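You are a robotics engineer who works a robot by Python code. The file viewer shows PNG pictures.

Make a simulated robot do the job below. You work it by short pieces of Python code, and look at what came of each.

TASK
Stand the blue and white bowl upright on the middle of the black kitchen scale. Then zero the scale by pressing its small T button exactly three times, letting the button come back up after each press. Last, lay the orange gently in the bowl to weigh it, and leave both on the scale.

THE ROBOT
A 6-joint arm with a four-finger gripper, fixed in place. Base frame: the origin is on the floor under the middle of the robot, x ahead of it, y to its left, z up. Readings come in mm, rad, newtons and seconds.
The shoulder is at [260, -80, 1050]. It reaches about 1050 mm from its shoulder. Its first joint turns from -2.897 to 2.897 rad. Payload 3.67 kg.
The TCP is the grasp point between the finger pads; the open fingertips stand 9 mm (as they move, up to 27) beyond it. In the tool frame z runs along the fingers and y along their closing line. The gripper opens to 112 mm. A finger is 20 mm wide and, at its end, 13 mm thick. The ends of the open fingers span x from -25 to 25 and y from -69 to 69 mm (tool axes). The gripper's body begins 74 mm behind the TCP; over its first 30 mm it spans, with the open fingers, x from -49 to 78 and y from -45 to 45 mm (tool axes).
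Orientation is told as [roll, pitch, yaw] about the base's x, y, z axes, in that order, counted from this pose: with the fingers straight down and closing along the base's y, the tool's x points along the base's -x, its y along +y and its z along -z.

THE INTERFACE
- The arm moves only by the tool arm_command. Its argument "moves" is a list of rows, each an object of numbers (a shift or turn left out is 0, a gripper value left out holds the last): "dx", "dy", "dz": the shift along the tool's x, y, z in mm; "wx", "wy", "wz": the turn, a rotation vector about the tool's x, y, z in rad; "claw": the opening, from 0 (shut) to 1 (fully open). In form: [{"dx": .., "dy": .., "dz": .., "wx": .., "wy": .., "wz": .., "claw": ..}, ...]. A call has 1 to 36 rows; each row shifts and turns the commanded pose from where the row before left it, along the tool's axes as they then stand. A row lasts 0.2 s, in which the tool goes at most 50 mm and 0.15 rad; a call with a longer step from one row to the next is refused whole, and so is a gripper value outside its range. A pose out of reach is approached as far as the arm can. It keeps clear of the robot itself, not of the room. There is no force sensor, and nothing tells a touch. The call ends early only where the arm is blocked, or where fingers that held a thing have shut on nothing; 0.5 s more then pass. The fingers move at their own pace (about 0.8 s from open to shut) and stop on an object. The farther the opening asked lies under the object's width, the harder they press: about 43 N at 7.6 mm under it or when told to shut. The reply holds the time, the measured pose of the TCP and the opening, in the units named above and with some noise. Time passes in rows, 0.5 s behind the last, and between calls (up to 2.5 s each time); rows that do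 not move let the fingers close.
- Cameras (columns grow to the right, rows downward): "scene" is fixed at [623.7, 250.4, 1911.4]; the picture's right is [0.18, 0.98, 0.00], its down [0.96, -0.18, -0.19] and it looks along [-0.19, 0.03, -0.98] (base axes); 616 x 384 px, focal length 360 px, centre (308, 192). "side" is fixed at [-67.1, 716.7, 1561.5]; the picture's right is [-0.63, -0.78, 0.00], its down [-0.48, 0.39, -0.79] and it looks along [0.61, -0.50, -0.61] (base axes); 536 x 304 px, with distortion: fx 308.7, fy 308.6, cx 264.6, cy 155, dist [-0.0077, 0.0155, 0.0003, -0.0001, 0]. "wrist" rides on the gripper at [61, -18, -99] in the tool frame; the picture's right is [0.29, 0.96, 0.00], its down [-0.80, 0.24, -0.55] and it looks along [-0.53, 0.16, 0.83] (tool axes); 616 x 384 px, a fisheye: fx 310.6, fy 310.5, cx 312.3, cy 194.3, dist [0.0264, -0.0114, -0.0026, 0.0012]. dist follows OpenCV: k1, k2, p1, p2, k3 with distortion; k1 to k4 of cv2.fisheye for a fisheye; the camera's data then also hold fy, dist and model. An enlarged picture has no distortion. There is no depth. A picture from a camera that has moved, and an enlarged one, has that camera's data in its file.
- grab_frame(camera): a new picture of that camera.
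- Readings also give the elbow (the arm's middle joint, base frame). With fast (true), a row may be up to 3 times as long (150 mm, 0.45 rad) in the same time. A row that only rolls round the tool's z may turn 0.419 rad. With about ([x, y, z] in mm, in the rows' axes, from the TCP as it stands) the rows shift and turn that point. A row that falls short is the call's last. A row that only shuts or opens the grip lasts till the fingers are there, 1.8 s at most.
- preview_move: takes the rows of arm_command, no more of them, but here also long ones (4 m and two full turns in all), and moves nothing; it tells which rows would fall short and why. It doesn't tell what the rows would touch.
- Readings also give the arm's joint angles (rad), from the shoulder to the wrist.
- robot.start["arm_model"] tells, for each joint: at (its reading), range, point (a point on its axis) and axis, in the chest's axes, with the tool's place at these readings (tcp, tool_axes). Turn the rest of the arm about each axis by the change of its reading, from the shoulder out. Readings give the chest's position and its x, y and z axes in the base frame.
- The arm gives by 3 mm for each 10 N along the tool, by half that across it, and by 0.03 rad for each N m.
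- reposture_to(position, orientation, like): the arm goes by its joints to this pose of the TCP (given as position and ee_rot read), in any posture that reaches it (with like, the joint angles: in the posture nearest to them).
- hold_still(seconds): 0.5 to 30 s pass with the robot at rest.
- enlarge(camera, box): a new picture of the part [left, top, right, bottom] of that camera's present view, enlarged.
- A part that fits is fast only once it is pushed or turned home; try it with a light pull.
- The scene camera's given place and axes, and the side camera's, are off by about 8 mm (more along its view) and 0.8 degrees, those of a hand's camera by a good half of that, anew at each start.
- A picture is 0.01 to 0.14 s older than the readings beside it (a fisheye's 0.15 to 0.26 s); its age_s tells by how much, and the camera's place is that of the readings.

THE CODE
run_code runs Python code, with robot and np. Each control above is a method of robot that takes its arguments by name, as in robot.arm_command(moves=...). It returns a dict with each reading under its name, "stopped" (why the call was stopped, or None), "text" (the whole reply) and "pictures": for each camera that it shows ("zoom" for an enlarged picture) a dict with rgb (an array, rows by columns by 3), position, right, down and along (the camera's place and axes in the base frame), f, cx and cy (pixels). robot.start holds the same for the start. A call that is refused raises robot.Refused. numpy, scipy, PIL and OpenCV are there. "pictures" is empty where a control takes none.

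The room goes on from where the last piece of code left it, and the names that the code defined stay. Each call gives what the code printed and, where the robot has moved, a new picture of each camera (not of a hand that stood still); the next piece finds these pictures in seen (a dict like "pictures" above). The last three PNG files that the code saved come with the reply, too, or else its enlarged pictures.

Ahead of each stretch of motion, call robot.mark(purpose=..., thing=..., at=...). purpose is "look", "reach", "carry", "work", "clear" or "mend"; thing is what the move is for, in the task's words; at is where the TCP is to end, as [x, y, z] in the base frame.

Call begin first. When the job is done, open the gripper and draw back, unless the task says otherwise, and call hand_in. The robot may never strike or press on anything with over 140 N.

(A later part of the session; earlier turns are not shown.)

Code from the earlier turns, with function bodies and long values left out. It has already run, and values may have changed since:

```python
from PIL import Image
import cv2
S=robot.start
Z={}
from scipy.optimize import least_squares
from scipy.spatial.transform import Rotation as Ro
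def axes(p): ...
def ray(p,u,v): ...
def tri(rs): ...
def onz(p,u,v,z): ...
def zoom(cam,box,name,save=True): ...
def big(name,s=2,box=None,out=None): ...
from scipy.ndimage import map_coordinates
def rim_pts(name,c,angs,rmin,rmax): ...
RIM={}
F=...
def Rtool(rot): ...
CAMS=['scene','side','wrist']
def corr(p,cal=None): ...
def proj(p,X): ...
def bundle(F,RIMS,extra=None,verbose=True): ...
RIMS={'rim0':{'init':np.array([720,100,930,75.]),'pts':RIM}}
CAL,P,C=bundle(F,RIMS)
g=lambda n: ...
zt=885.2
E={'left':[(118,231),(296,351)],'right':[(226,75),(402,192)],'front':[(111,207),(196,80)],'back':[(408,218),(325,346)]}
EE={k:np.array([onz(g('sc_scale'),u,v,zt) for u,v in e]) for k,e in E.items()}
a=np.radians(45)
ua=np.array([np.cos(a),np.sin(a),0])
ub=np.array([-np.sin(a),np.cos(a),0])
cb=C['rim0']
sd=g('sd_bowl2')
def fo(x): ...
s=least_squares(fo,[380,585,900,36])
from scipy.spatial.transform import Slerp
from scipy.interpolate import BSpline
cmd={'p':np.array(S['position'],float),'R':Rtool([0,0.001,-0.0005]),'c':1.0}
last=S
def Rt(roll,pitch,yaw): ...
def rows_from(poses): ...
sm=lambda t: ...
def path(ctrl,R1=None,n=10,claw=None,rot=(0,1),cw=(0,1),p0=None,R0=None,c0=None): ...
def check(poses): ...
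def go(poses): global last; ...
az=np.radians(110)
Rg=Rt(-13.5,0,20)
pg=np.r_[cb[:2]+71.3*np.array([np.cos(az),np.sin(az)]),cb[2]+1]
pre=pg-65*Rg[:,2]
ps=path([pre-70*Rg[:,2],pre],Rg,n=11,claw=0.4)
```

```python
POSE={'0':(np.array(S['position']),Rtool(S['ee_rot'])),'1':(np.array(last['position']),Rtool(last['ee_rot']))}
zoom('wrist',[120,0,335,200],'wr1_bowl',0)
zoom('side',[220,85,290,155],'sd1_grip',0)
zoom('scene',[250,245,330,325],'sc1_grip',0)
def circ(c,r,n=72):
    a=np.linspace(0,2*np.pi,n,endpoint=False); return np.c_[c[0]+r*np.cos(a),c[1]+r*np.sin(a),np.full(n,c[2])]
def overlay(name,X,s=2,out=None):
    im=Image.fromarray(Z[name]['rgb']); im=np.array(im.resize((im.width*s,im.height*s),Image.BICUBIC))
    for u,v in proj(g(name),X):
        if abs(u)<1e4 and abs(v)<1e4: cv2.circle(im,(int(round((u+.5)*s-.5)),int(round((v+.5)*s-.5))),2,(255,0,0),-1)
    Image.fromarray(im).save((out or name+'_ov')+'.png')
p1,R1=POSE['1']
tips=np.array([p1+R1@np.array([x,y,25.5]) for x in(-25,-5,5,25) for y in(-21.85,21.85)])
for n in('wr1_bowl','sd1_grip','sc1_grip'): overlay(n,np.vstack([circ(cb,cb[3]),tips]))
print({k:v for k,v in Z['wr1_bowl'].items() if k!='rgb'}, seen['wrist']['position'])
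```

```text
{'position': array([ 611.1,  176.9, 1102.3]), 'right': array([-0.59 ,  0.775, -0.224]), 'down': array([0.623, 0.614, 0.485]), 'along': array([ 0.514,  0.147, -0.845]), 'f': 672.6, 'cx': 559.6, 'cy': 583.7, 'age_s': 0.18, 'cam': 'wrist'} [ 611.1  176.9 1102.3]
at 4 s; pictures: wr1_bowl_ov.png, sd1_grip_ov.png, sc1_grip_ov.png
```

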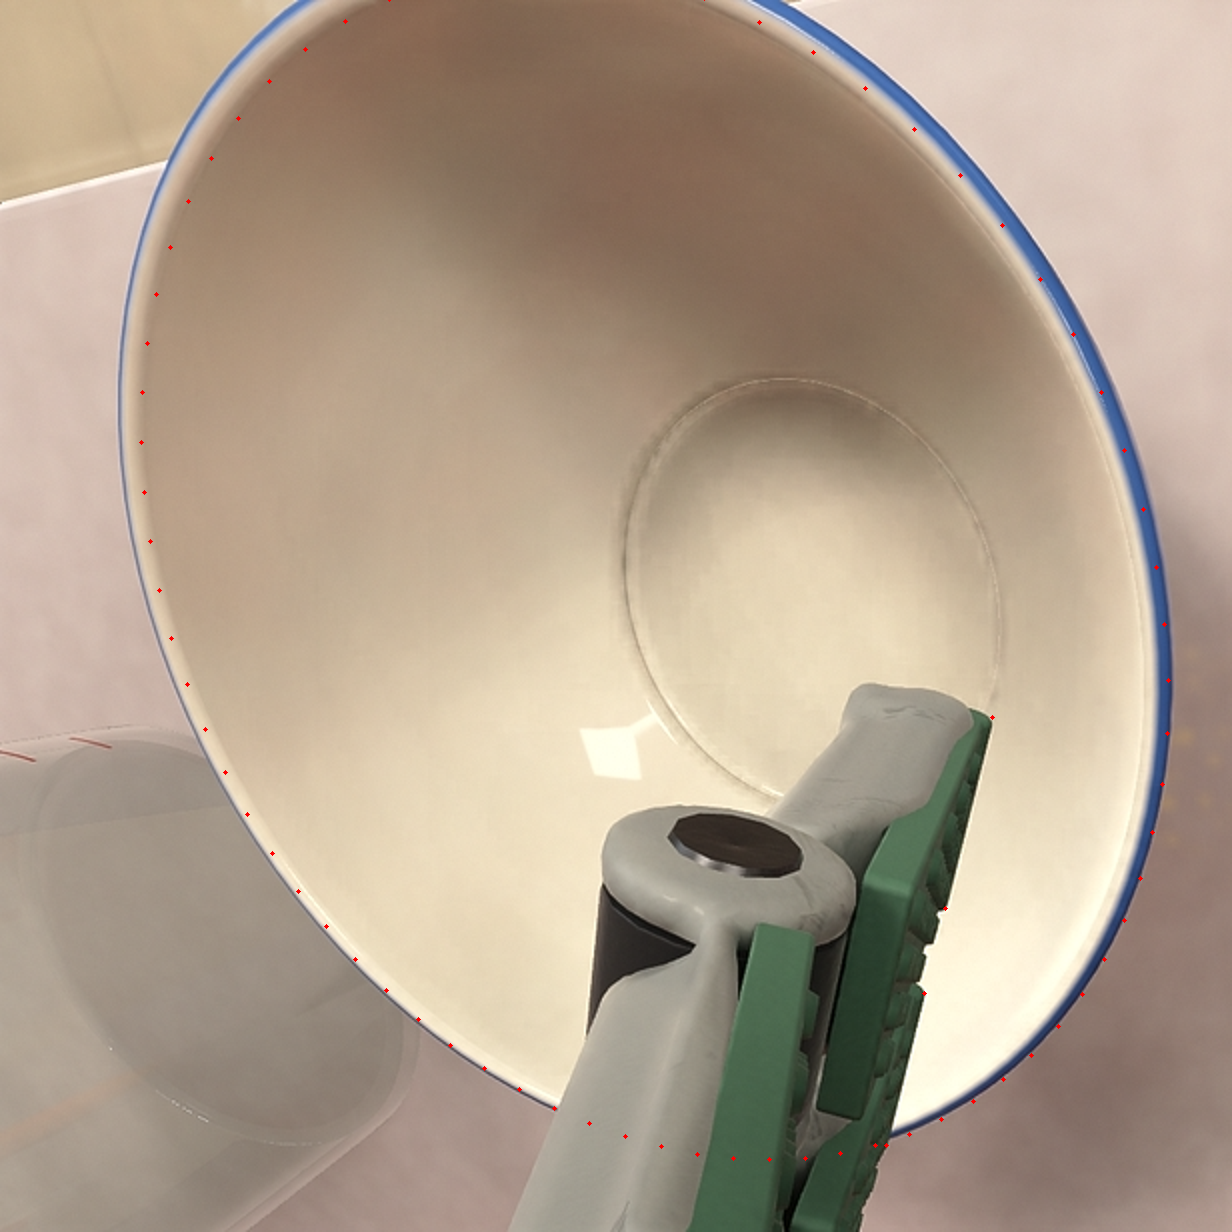

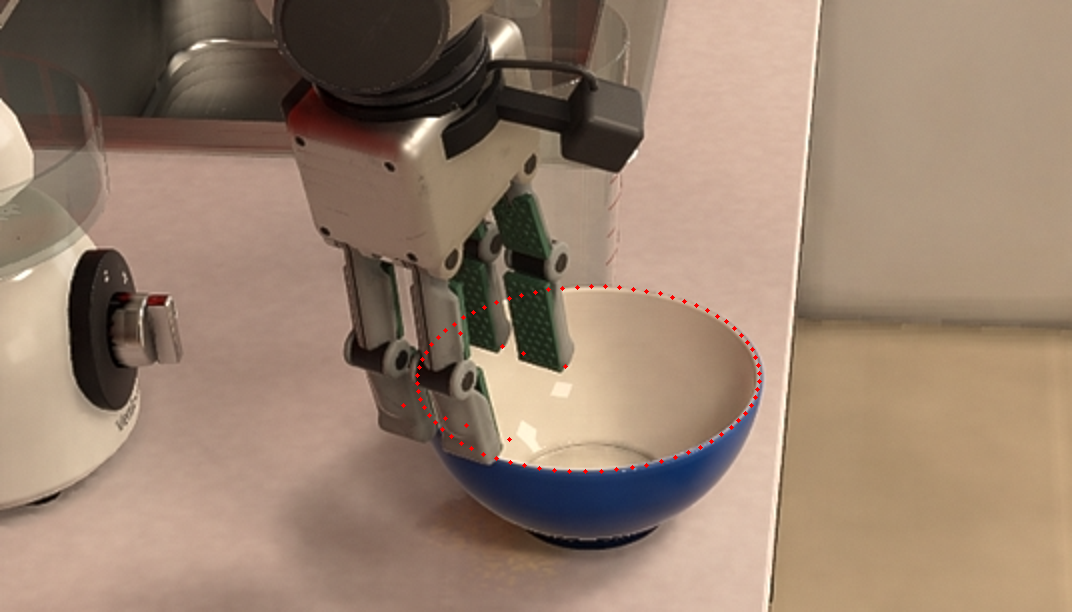

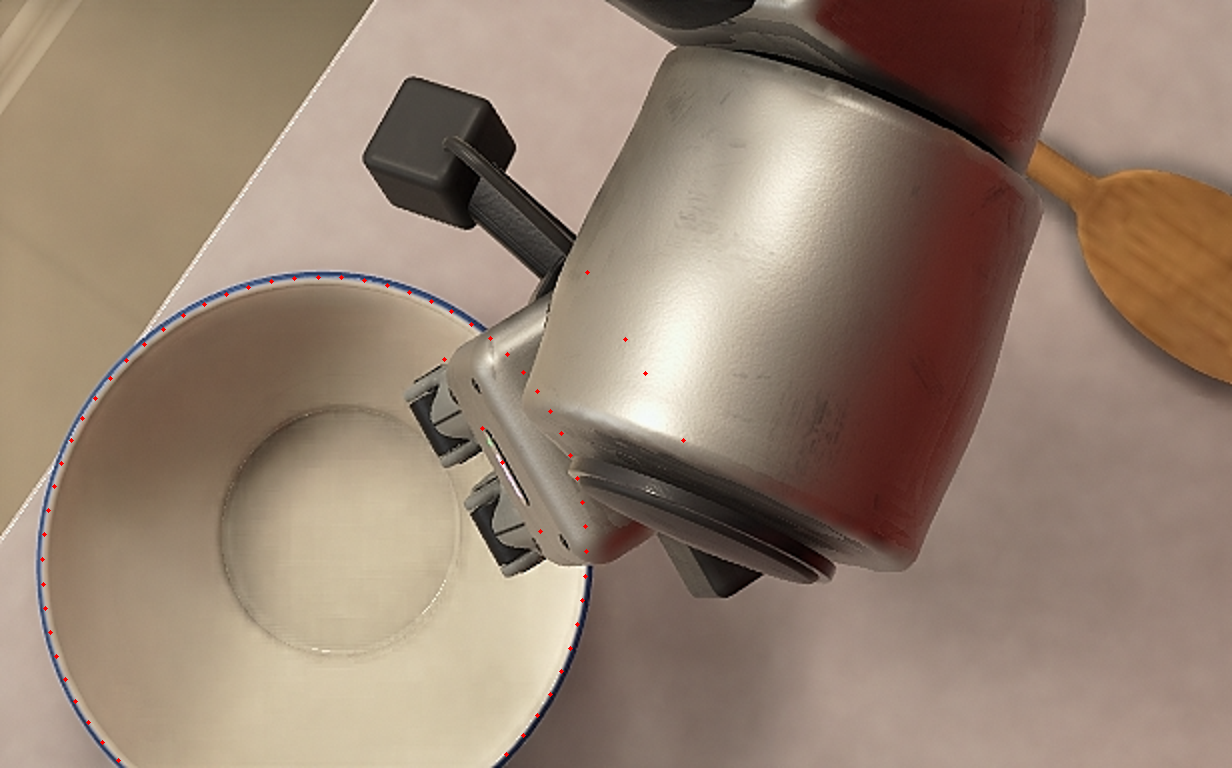

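```python
Z['wrist1']=dict(seen['wrist'],cam='wrist')
for n in Z:
    if 'pose' not in Z[n]: Z[n]['pose']='1' if n in('wrist1','wr1_bowl','sd1_grip','sc1_grip') else '0'
pts=rim_pts('wr1_bowl',(320,260),np.r_[np.arange(-70,61,10),np.arange(105,235,10)],190,330)
RIM['wr1_bowl']=pts; print(len(pts))
h=lambda u,v:((u+.5)/2-.5,(v+.5)/2-.5)
# tool-fixed symmetric points: name -> list of (picture, sign, u, v)
TP={'base':{'init':[28,32,-74],'obs':[('wrist0',-1,185,274),('wrist0',1,495.5,324),('sd_grip',1,*h(501,296)),('sd_grip',-1,*h(624,252)),('sd1_grip',1,*h(453,260)),('sd1_grip',-1,*h(530,163))]},
'k0':{'init':[27,68,-40],'obs':[('wrist0',-1,92,119.5),('wrist0',1,533,237),('sd_grip',1,*h(403,438)),('sd_grip',-1,*h(698,322))]},
'k1':{'init':[27,34,-22],'obs':[('wr1_bowl',-1,*h(737,841)),('wrist1',1,440,184),('sd1_grip',1,*h(467,378)),('sd1_grip',-1,*h(561,260))]}}
DP={}
def corr2(p,cal,dp):
    q=corr(p,cal)
    if p['cam']=='wrist' and p.get('pose') in dp:
        e=dp[p['pose']]; Q=Ro.from_rotvec(e[3:]).as_matrix(); t=POSE[p['pose']][0]
        q['position']=t+e[:3]+Q@(q['position']-t)
        for k in('right','down','along'): q[k]=Q@q[k]
    return q
g=lambda n:corr2(Z[n],CAL,DP)
def camdirs(n,pts):
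    p=dict(Z[n],right=[1,0,0],down=[0,1,0],along=[0,0,1]); return np.array([ray(p,u,v)[1] for u,v in pts])
def bundle2():
    global CAL,DP,P,C,TPV
    V={}
    for c in CAMS: V['c',c]=CAL[c]
    for k in POSE: V['d',k]=DP.get(k,np.zeros(6))
    for k in F: V['p',k]=tri([ray(g(n),a,b) for n,a,b in F[k]])[0]
    for k in RIMS: V['r',k]=RIMS[k]['init']
    for k in TP: V['t',k]=np.array(TP[k]['init'],float)
    idx={};o=0
    for k,v in V.items(): idx[k]=slice(o,o+len(v));o+=len(v)
    Fd={k:[(n,camdirs(n,[(a,b)])[0]) for n,a,b in F[k]] for k in F}
    Td={k:[(n,s,camdirs(n,[(a,b)])[0]) for n,s,a,b in TP[k]['obs']] for k in TP}
    Rd={k:{n:camdirs(n,p) for n,p in RIMS[k]['pts'].items()} for k in RIMS}
    def res(x,lab=None):
        cal={c:x[idx['c',c]] for c in CAMS}; dp={k:x[idx['d',k]] for k in POSE}; r=[];cc={}
        def gg(n):
            key=(Z[n]['cam'],Z[n]['pose'],tuple(Z[n]['position']))
            if key not in cc: q=corr2(Z[n],cal,dp); cc[key]=(q['position'],axes(q))
            return cc[key]
        def add(l,v):
            r.append(v)
            if lab is not None and np.linalg.norm(v)>2: lab.append((l,round(float(np.linalg.norm(v)),1)))
        for c in CAMS: add(c,cal[c]/((0.55 if c=='wrist' else 1)*np.array([4.6,4.6,8,0.008,0.008,0.008])))
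        for k in dp: add(k,dp[k]/np.array([.5,.5,.5,.002,.002,.002]))
        for k in F:
            for n,d in Fd[k]:
                o,A=gg(n); add((k,n),np.cross(x[idx['p',k]]-o,A@d)/(0.3 if Z[n]['cam']=='wrist' else 0.5))
        for k in TP:
            for n,s,d in Td[k]:
                o,A=gg(n); t,R=POSE[Z[n]['pose']]; e=dp[Z[n]['pose']]
                X=t+e[:3]+Ro.from_rotvec(e[3:]).as_matrix()@R@(x[idx['t',k]]*[1,s,1])
                add((k,n,s),np.cross(X-o,A@d)/(0.4 if Z[n]['cam']=='wrist' else 0.7))
        for k in RIMS:
            c=x[idx['r',k]]
            for n,D in Rd[k].items():
                o,A=gg(n); W=D@A.T; X=o+W*((c[2]-o[2])/W[:,2:3])
                add((k,n),(np.hypot(*(X[:,:2]-c[:2]).T)-c[3])/(0.5*np.sqrt(len(D)/4)))
        ds=np.array([x[idx['p',k]][2] for k in('d1','d2','d3','d4')]); add('flat',(ds-ds.mean())/0.2)
        return np.concatenate(r)
    s=least_squares(res,np.concatenate(list(V.values())),x_scale='jac')
    sd=np.sqrt(np.diag(np.linalg.inv(s.jac.T@s.jac))); lab=[];res(s.x,lab); print('cost',s.cost,lab)
    for k in V: print(k,s.x[idx[k]].round(4 if k[0] in'cd' else 1),sd[idx[k]].round(1)[:4])
    pick=lambda t:{k[1]:s.x[i] for k,i in idx.items() if k[0]==t}
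    CAL,DP,P,C,TPV=[pick(t) for t in'cdprt']
bundle2()
```

```text
19
cost 21.979105768246445 [('side', 2.4)]
('c', 'scene') [ 2.719 -0.422  3.779 -0.002  0.004  0.003] [3.6 3.8 3.5 0. ]
('c', 'side') [-0.159  2.65   0.253  0.004 -0.003  0.018] [2.6 2.8 4.  0. ]
('c', 'wrist') [-2.654  2.279 -1.748  0.     0.001 -0.003] [0.8 1.7 3.3 0. ]
('d', '0') [-0.1   -0.281 -0.116 -0.002  0.    -0.   ] [0.5 0.5 0.5 0. ]
('d', '1') [0.115 0.235 0.155 0.002 0.001 0.   ] [0.5 0.5 0.5 0. ]
('p', 'T') [434.8 313.9 886.7] [2.4 1.  3.3]
('p', 'd1') [366.  365.6 884.1] [2.4 1.2 3.3]
('p', 'd2') [382.9 382.5 884.1] [2.4 1.2 3.3]
('p', 'd3') [425.5 339.8 884.1] [2.4 1.1 3.3]
('p', 'd4') [408.6 322.9 884.1] [2.4 1.1 3.3]
('p', 'stem') [383.2 588.  936.5] [2.4 1.9 3.3]
('r', 'rim0') [704.4 109.7 934.6  73.6] [2.7 1.  3.1 0.3]
('t', 'base') [ 23.8  27.7 -74.9] [2.5 0.4 2.9]
('t', 'k0') [ 23.5  68.5 -37.7] [2.5 0.6 2.9]
('t', 'k1') [ 22.9  35.2 -19.9] [2.5 0.4 3. ]
at 4 s; pictures: none, as the robot has not moved
```

```python
def zoom(cam,box,name,save=True):
    r=robot.enlarge(camera=cam,box=box)
    p=r['pictures']['zoom']; p['cam']=cam; p['pose']=list(POSE)[-1]; Z[name]=p
    if save: Image.fromarray(p['rgb']).save(name+'.png')
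    return p
zoom('wrist',[335,110,465,240],'wr1_f')
zoom('wrist',[190,75,300,160],'wr1_f2')
big('wrist0',6,(50,60,220,200))
```

```text
at 4 s; pictures: wr1_f.png, wr1_f2.png, wrist0_big.png
```

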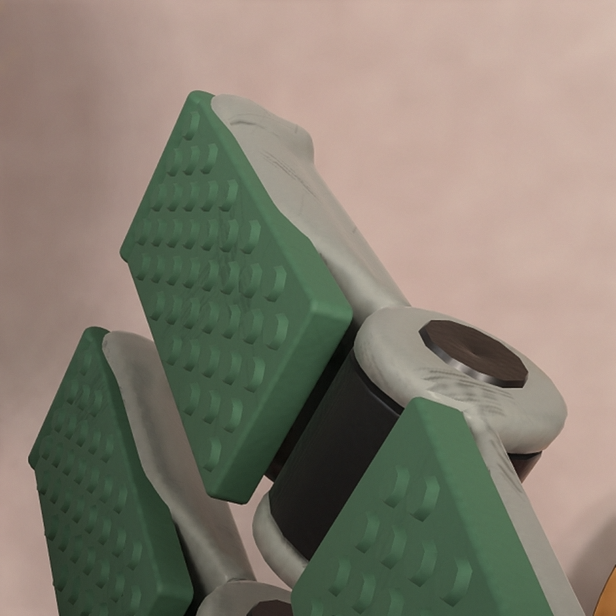

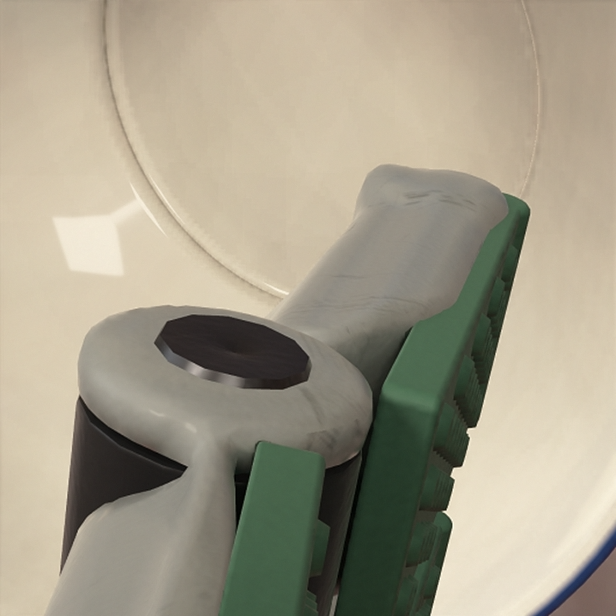

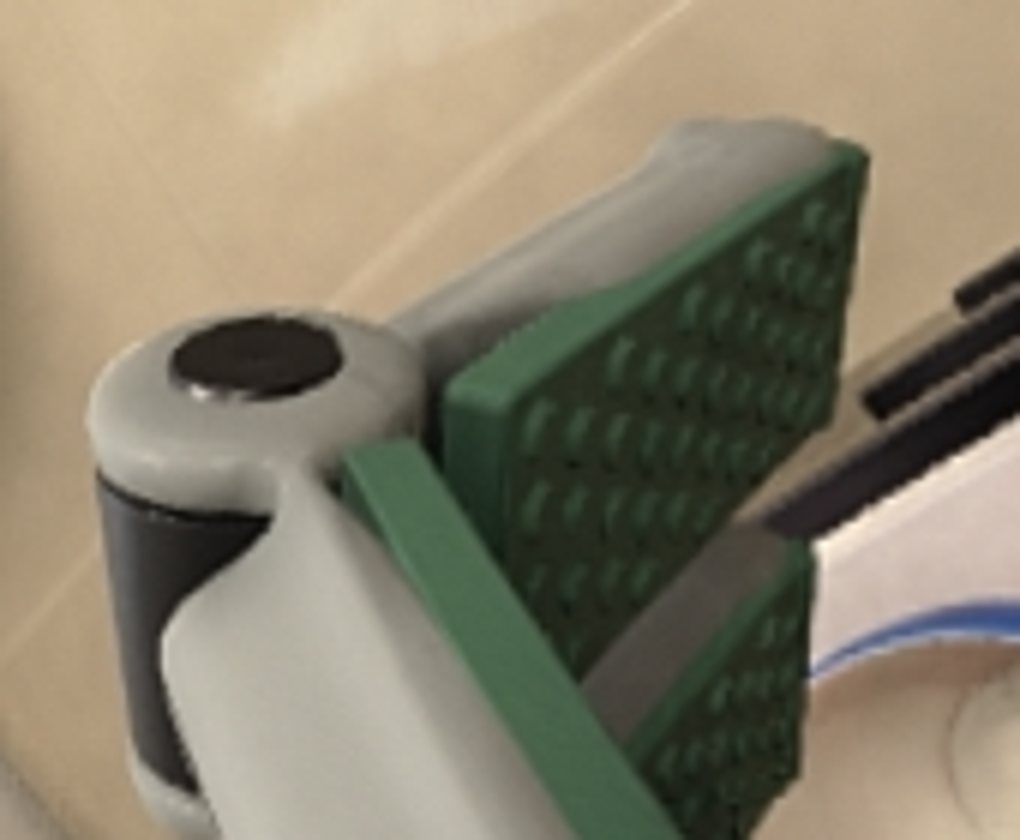

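```python
TP['k1']['obs']=[('wr1_f2',-1,232,346),('wr1_f',1,476,350)]+TP['k1']['obs'][2:]
KN=[('wr1_f',193,88,[24.7,22.6,26.7]),('wr1_f',119,256,[5.3,22.6,26.7]),('wr1_f',87,326,[-5.3,22.6,26.7]),('wr1_f',27,463,[-24.7,22.6,26.7]),('wr1_f2',531,203,[24.7,-22.6,26.7]),
    ('wrist0',50+870/6-.5,60+150/6-.5,[24.7,-56.6,9]),('sd_grip',*h(661,461),[24.7,-56.6,9]),('sd_grip',*h(563,415),[-24.7,-56.6,9]),('sd1_grip',*h(562,372),[24.7,-22.6,26.7])]
def bundle2():
    global CAL,DP,P,C,TPV
    V={}
    for c in CAMS: V['c',c]=CAL[c]
    for k in POSE: V['d',k]=DP.get(k,np.zeros(6))
    for k in F: V['p',k]=tri([ray(g(n),a,b) for n,a,b in F[k]])[0]
    for k in RIMS: V['r',k]=RIMS[k]['init']
    for k in TP: V['t',k]=np.array(TP[k]['init'],float)
    idx={};o=0
    for k,v in V.items(): idx[k]=slice(o,o+len(v));o+=len(v)
    Fd={k:[(n,camdirs(n,[(a,b)])[0]) for n,a,b in F[k]] for k in F}
    Td={k:[(n,s,camdirs(n,[(a,b)])[0]) for n,s,a,b in TP[k]['obs']] for k in TP}
    Rd={k:{n:camdirs(n,p) for n,p in RIMS[k]['pts'].items()} for k in RIMS}
    Kd=[(n,camdirs(n,[(a,b)])[0],np.array(X,float)) for n,a,b,X in KN]
    def res(x,lab=None):
        cal={c:x[idx['c',c]] for c in CAMS}; dp={k:x[idx['d',k]] for k in POSE}; r=[];cc={}
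        def gg(n):
            key=(Z[n]['cam'],Z[n]['pose'],tuple(Z[n]['position']))
            if key not in cc: q=corr2(Z[n],cal,dp); cc[key]=(q['position'],axes(q))
            return cc[key]
        def add(l,v):
            r.append(v)
            if lab is not None and np.linalg.norm(v)>2: lab.append((l,round(float(np.linalg.norm(v)),1)))
        def tw(n,X):
            t,R=POSE[Z[n]['pose']]; e=dp[Z[n]['pose']]
            return t+e[:3]+Ro.from_rotvec(e[3:]).as_matrix()@R@X
        for c in CAMS: add(c,cal[c]/((0.55 if c=='wrist' else 1)*np.array([4.6,4.6,8,0.008,0.008,0.008])))
        for k in dp: add(k,dp[k]/np.array([.5,.5,.5,.002,.002,.002]))
        for k in F:
            for n,d in Fd[k]:
                o,A=gg(n); add((k,n),np.cross(x[idx['p',k]]-o,A@d)/(0.3 if Z[n]['cam']=='wrist' else 0.5))
        for k in TP:
            for n,s,d in Td[k]:
                o,A=gg(n); add((k,n,s),np.cross(tw(n,x[idx['t',k]]*[1,s,1])-o,A@d)/(0.4 if Z[n]['cam']=='wrist' else 0.7))
        for n,d,X in Kd:
            o,A=gg(n); add((n,X.tolist()),np.cross(tw(n,X)-o,A@d)/(0.6 if Z[n]['cam']=='wrist' else 0.9))
        for k in RIMS:
            c=x[idx['r',k]]
            for n,D in Rd[k].items():
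                o,A=gg(n); W=D@A.T; X=o+W*((c[2]-o[2])/W[:,2:3])
                add((k,n),(np.hypot(*(X[:,:2]-c[:2]).T)-c[3])/(0.5*np.sqrt(len(D)/4)))
        ds=np.array([x[idx['p',k]][2] for k in('d1','d2','d3','d4')]); add('flat',(ds-ds.mean())/0.2)
        return np.concatenate(r)
    s=least_squares(res,np.concatenate(list(V.values())),x_scale='jac')
    sd=np.sqrt(np.diag(np.linalg.inv(s.jac.T@s.jac))); lab=[];res(s.x,lab); print('cost',s.cost,lab)
    for k in V: print(k,s.x[idx[k]].round(4 if k[0] in'cd' else 1),sd[idx[k]].round(1)[:4])
    pick=lambda t:{k[1]:s.x[i] for k,i in idx.items() if k[0]==t}
    CAL,DP,P,C,TPV=[pick(t) for t in'cdprt']
bundle2()
def scale_center():
    zt=P['d1'][2]
    EE={k:np.array([onz(g('sc_scale'),u,v,zt) for u,v in e]) for k,e in E.items()}
    return ua*np.mean(np.r_[EE['front']@ua,EE['back']@ua])+ub*np.mean(np.r_[EE['left']@ub,EE['right']@ub])+[0,0,zt]
print(scale_center())
```

```text
cost 30.5681917763772 [('side', 2.2), (('wr1_f', [-24.7, 22.6, 26.7]), 2.4), (('wrist0', [24.7, -56.6, 9.0]), 2.0)]
('c', 'scene') [ 2.365 -1.803  2.178  0.001  0.003  0.003] [3.6 3.7 2.7 0. ]
('c', 'side') [ 1.793  1.343 -2.501  0.004 -0.002  0.017] [2.4 2.2 3.2 0. ]
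('c', 'wrist') [-1.673  1.325 -6.242  0.002  0.002 -0.004] [0.3 0.4 0.6 0. ]
('d', '0') [ 0.002 -0.4   -0.137 -0.003 -0.001 -0.001] [0.5 0.4 0.5 0. ]
('d', '1') [0.042 0.374 0.148 0.002 0.001 0.   ] [0.5 0.4 0.5 0. ]
('p', 'T') [431.1 313.4 890.4] [0.8 0.9 1.4]
('p', 'd1') [362.4 365.  887.8] [1.  1.1 1.4]
('p', 'd2') [379.3 381.9 887.8] [0.9 1.1 1.4]
('p', 'd3') [421.8 339.2 887.8] [0.8 1.  1.4]
('p', 'd4') [404.9 322.3 887.8] [0.8 0.9 1.4]
('p', 'stem') [379.5 587.2 939.9] [1.2 1.7 1.5]
('r', 'rim0') [700.5 109.5 938.   73.5] [0.9 0.7 1.  0.3]
('t', 'base') [ 27.2  27.7 -78.1] [0.6 0.4 0.6]
('t', 'k0') [ 27.1  68.4 -41. ] [0.5 0.6 0.7]
('t', 'k1') [ 26.7  35.3 -23.2] [0.5 0.4 0.9]
[453.773 412.756 887.805]
at 4 s; pictures: none, as the robot has not moved
```

```python
AM=S['arm_model']
def fk(r):
    q=np.array(r['joint angles'])-AM['at']; p=np.array(AM['tcp']); R=np.array(AM['tool_axes']).T
    for i in range(6,-1,-1):
        a=np.array(AM['axis'][i])
        if np.linalg.norm(a)<.5: continue
        Q=Ro.from_rotvec(a/np.linalg.norm(a)*q[i]).as_matrix(); c=np.array(AM['point'][i]); p=c+Q@(p-c); R=Q@R
    A=np.array(r['chest axes']).T
    return np.array(r['chest position'])+A@p,Ro.from_matrix(A@R@np.diag([-1.,1,-1])).as_euler('xyz')
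print(fk(S),S['position']);print(fk(last),last['position'],cmd['p'])
for i in range(3):
    r=robot.grab_frame(camera='wrist'); print(r['text'],r['pictures']['wrist']['position'])
```

```text
(array([ 475.746,  181.202, 1181.015]), array([-0.,  0.,  0.])) [477.2, 182.2, 1179.9]
(array([ 668.945,  192.314, 1002.051]), array([-0.238, -0.003,  0.352])) [670.4, 193.2, 1000.4] [672.42  192.771 999.236]
taken [ 611.1  176.9 1102.3]
taken [ 611.1  176.9 1102.3]
taken [ 611.1  176.9 1102.3]
at 4 s; pictures: none, as the robot has not moved
```

```python
cb=C['rim0']
def rebase(r=None,rot=True):
    r=r or last; cmd['p']=np.array(r['position'],float)
    if rot: cmd['R']=Rtool(r['ee_rot'])
rebase()
pg=np.r_[cb[:2]+71.8*np.array([np.cos(az),np.sin(az)]),cb[2]-0.5]
ps=path([pg],Rg,n=6,claw=0.27)
ps.append((pg,Rg,0.0))
robot.mark(purpose='reach',thing='blue and white bowl',at=pg.tolist())
r=go(ps)
POSE['2']=(np.array(last['position']),Rtool(last['ee_rot']))
zoom('side',[220,95,290,165],'sd2',0); zoom('scene',[226,260,310,340],'sc2',0)
for n in('sd2','sc2'): overlay(n,circ(cb,cb[3]))
```

```text
time_s: 6.2
position: [677.1, 175.2, 937.9]
ee_rot: [-0.24, 0.001, 0.35]
opening: 15.2
joint angles: [-0.794, 0.424, 0.0, 2.023, -0.297, 0.822, 0.661]
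elbow: [407.6, 68.4, 1419.9]
joints allow a turn about the tool's z of: [2.269, -3.665]
chest position: [260.9, 0.4, 1048.8]
chest axes: [[1.0, 0.0, -0.0014], [0.0, 1.0, -0.0005], [0.0014, 0.0005, 1.0]] 
stopped None
meas-cmd [ 1.156 -1.82   0.406] [-0.004 -0.001  0.001]
at 6 s; pictures: scene, wrist, side, sd2_ov.png, sc2_ov.png
```

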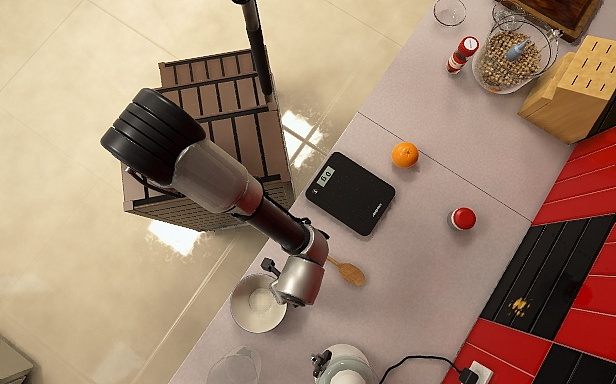

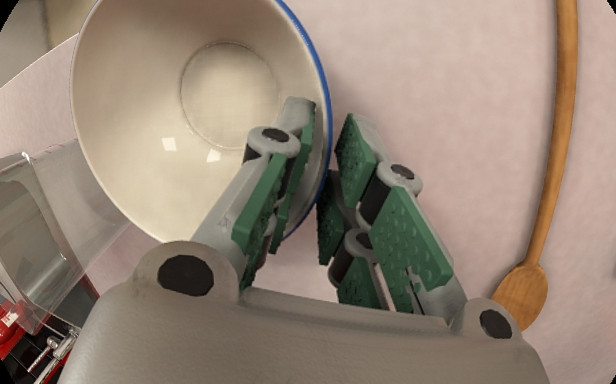

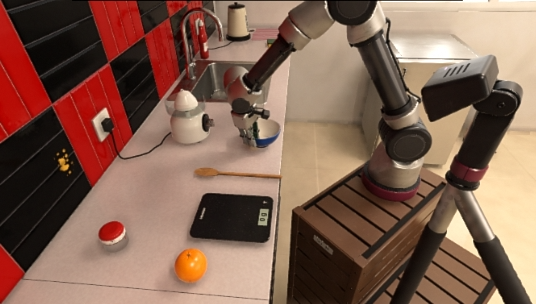

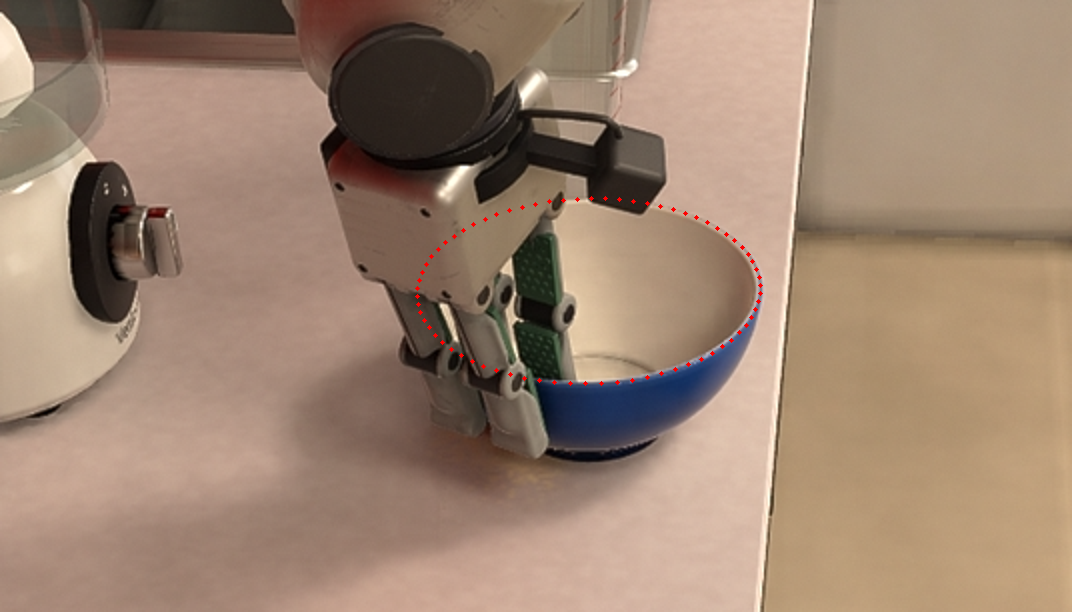

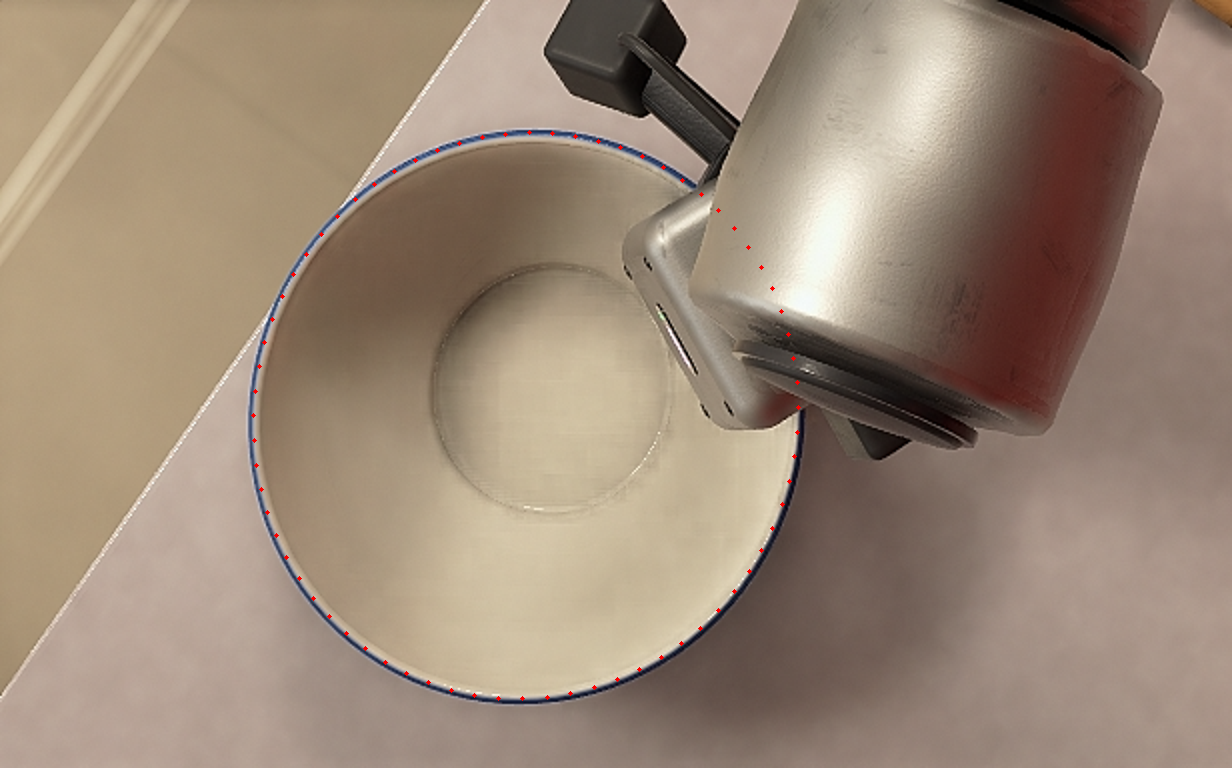

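```python
zoom('wrist',[240,80,420,260],'wr2_f')
zoom('wrist',[65,0,340,250],'wr2_bowl',0); overlay('wr2_bowl',circ(cb,cb[3]),s=2)
Z['wrist2']=dict(seen['wrist'],cam='wrist',pose='2')
zoom('side',[230,110,280,160],'sd2b',0); big('sd2b')
```

```text
at 6 s; pictures: wr2_f.png, wr2_bowl_ov.png, sd2b_big.png
```

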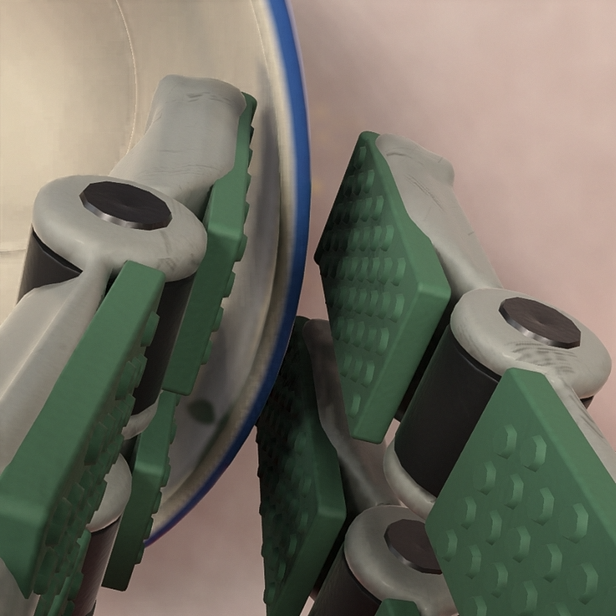

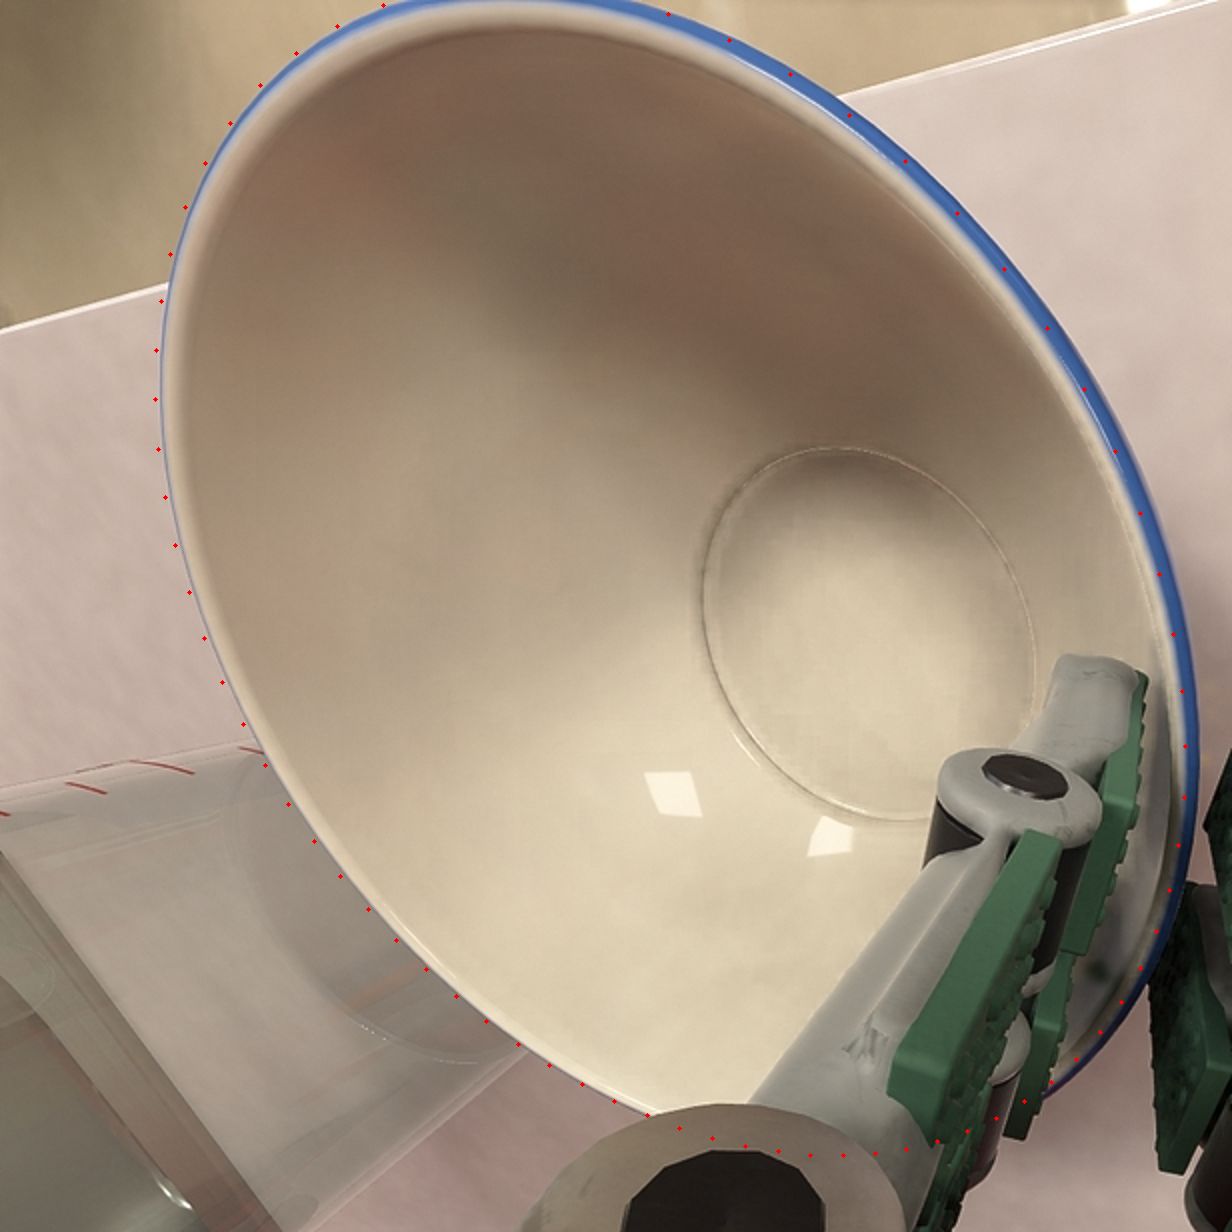

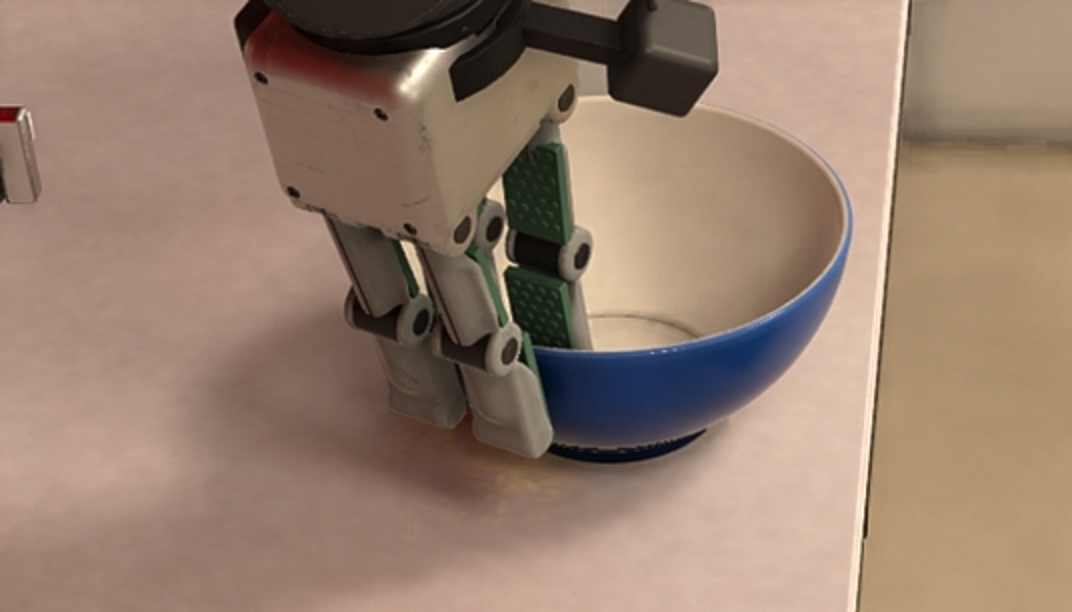

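```python
r=robot.grab_frame(camera='wrist'); a=r['pictures']['wrist']['rgb']
print(np.abs(cv2.blur(a.astype(float),(3,3))-cv2.blur(Z['wrist2']['rgb'].astype(float),(3,3))).max())
Image.fromarray(np.hstack([a[60:280,220:460],Z['wrist2']['rgb'][60:280,220:460]])).resize((1440,660)).save('cmp.png')
def toolray(n,u,v):
    o,d=ray(corr(Z[n]),u,v); t,R=POSE[Z[n]['pose']]; return R.T@(o-t),R.T@d
def toolx(n,u,v,x):
    o,d=toolray(n,u,v); return o+d*(x-o[0])/d[0]
for u,v,x in[(127,201,26.9),(541,320,26.9),(257,97,24.7),(361,130,24.7),(313,260,5.3)]: print(toolx('wr2_f',u,v,x))
t,R=POSE['2']; print('rim centre in tool',R.T@(cb[:3]-t))
sd=g('sd_bowl2')
for z in (866,868,870,872): print(z,[round(float(np.hypot(*(onz(sd,u/2,v/2,z)[:2]-cb[:2]))),1) for u,v in[(460,455),(500,472),(545,477),(600,470),(635,450)]])
zoom('scene',[335,90,399,154],'sc_seam'); zoom('side',[235,255,290,304],'sd_seam')
```

```text
8.444444444444429
[ 26.9   -17.847 -23.447]
[ 26.9    22.368 -24.107]
[24.7   -4.49  27.216]
[24.7   10.396 26.598]
[ 5.3   10.036 24.342]
rim centre in tool [  0.529 -67.719  16.475]
866 [32.2, 30.0, 29.2, 31.2, 32.5]
868 [33.6, 32.3, 32.0, 33.5, 33.8]
870 [35.1, 34.8, 34.7, 35.8, 35.4]
872 [36.9, 37.3, 37.4, 38.3, 37.1]
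at 6 s; pictures: cmp.png, sc_seam.png, sd_seam.png
```

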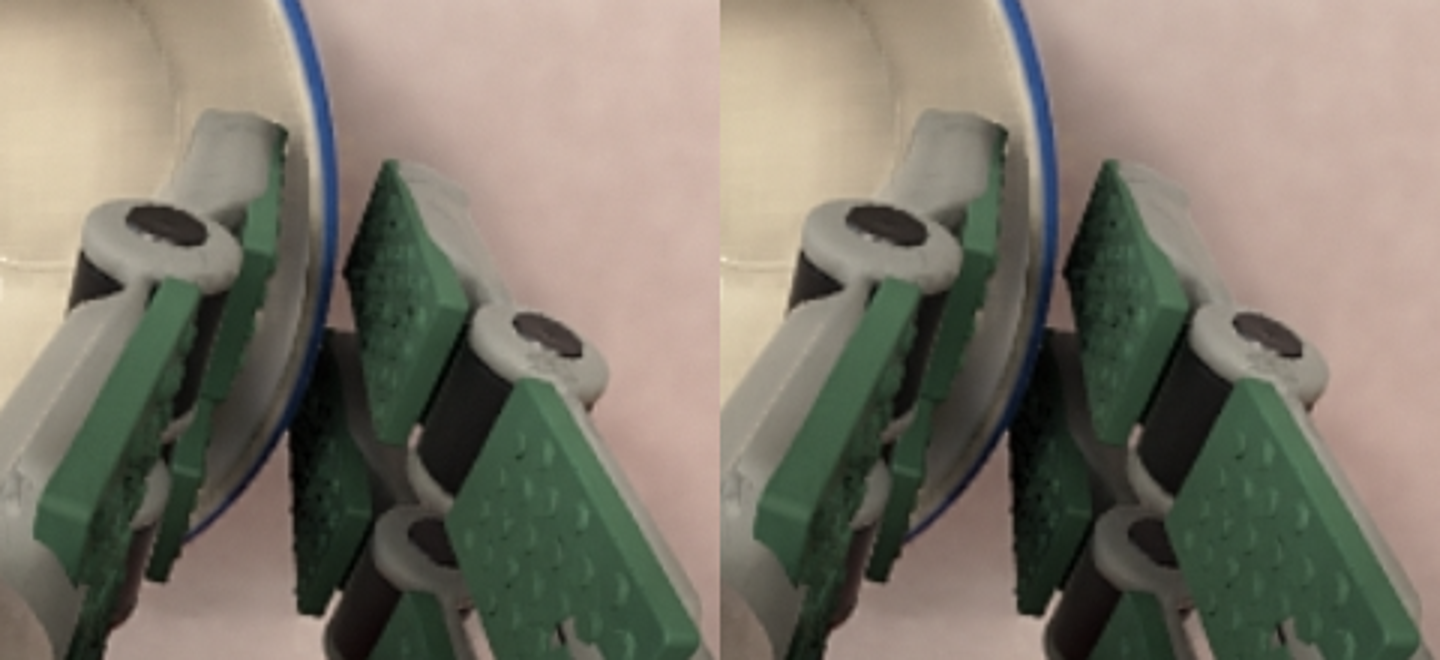

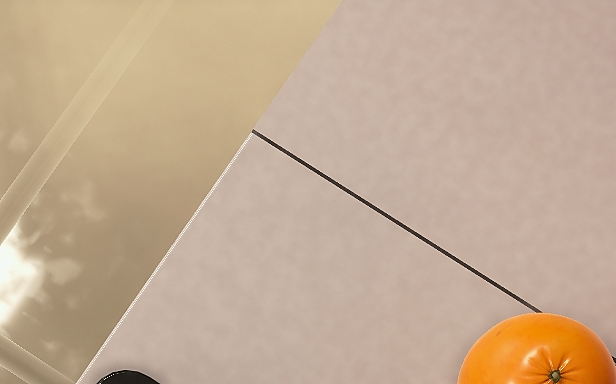

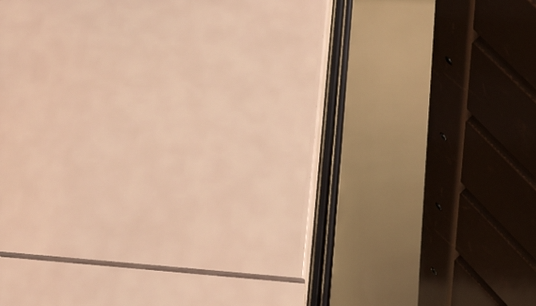

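```python
print('seam',tri([ray(g('sc_seam'),253,131),ray(g('sd_seam'),303,280),ray(g('wr_scale'),450,77)]))
SC=scale_center()
rc_tool=np.array([0.5,-70.0,16.5])
Rp=Rt(-13.5,0,55)
pp=np.r_[SC[:2],cb[2]+17.6]-Rp@rc_tool
hov=pp+[0,0,16]
rebase(rot=False)
ps=path([cmd['p']+[0,0,75],np.r_[pp[:2],cmd['p'][2]+85],hov],Rp,n=18,rot=(0.08,0.92))
check(ps)
robot.mark(purpose='carry',thing='blue and white bowl',at=pp.tolist())
r=go(ps)
POSE['3']=(np.array(last['position']),Rtool(last['ee_rot']))
zoom('side',[175,160,290,260],'sd3',0); zoom('scene',[295,140,405,245],'sc3',0); zoom('wrist',[55,0,340,260],'wr3',0)
t,R=POSE['3']
for n in('sd3','sc3','wr3'): overlay(n,circ(t+R@rc_tool,cb[3]))
```

```text
seam (array([206.815, 490.787, 869.382]), [0.5, 0.2, 0.5])
n 18 max step 37.23180878948181 0.060352320385035005
every row is in reach
time_s: 10.2
position: [395.1, 455.9, 973.4]
ee_rot: [-0.228, 0.002, 0.96]
opening: 14.8
joint angles: [-1.529, 0.513, 0.0, 1.744, -0.223, 1.023, 0.7]
elbow: [269.8, 163.4, 1396.5]
joints allow a turn about the tool's z of: [2.269, -3.665]
chest position: [260.5, 1.3, 1048.8]
chest axes: [[1.0, 0.0001, -0.0012], [-0.0001, 1.0, -0.0013], [0.0012, 0.0013, 1.0]] 
stopped None
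meas-cmd [-0.049  1.484  2.103] [0.003 0.007 0.   ]
at 10 s; pictures: scene, wrist, side, sd3_ov.png, sc3_ov.png, wr3_ov.png
```

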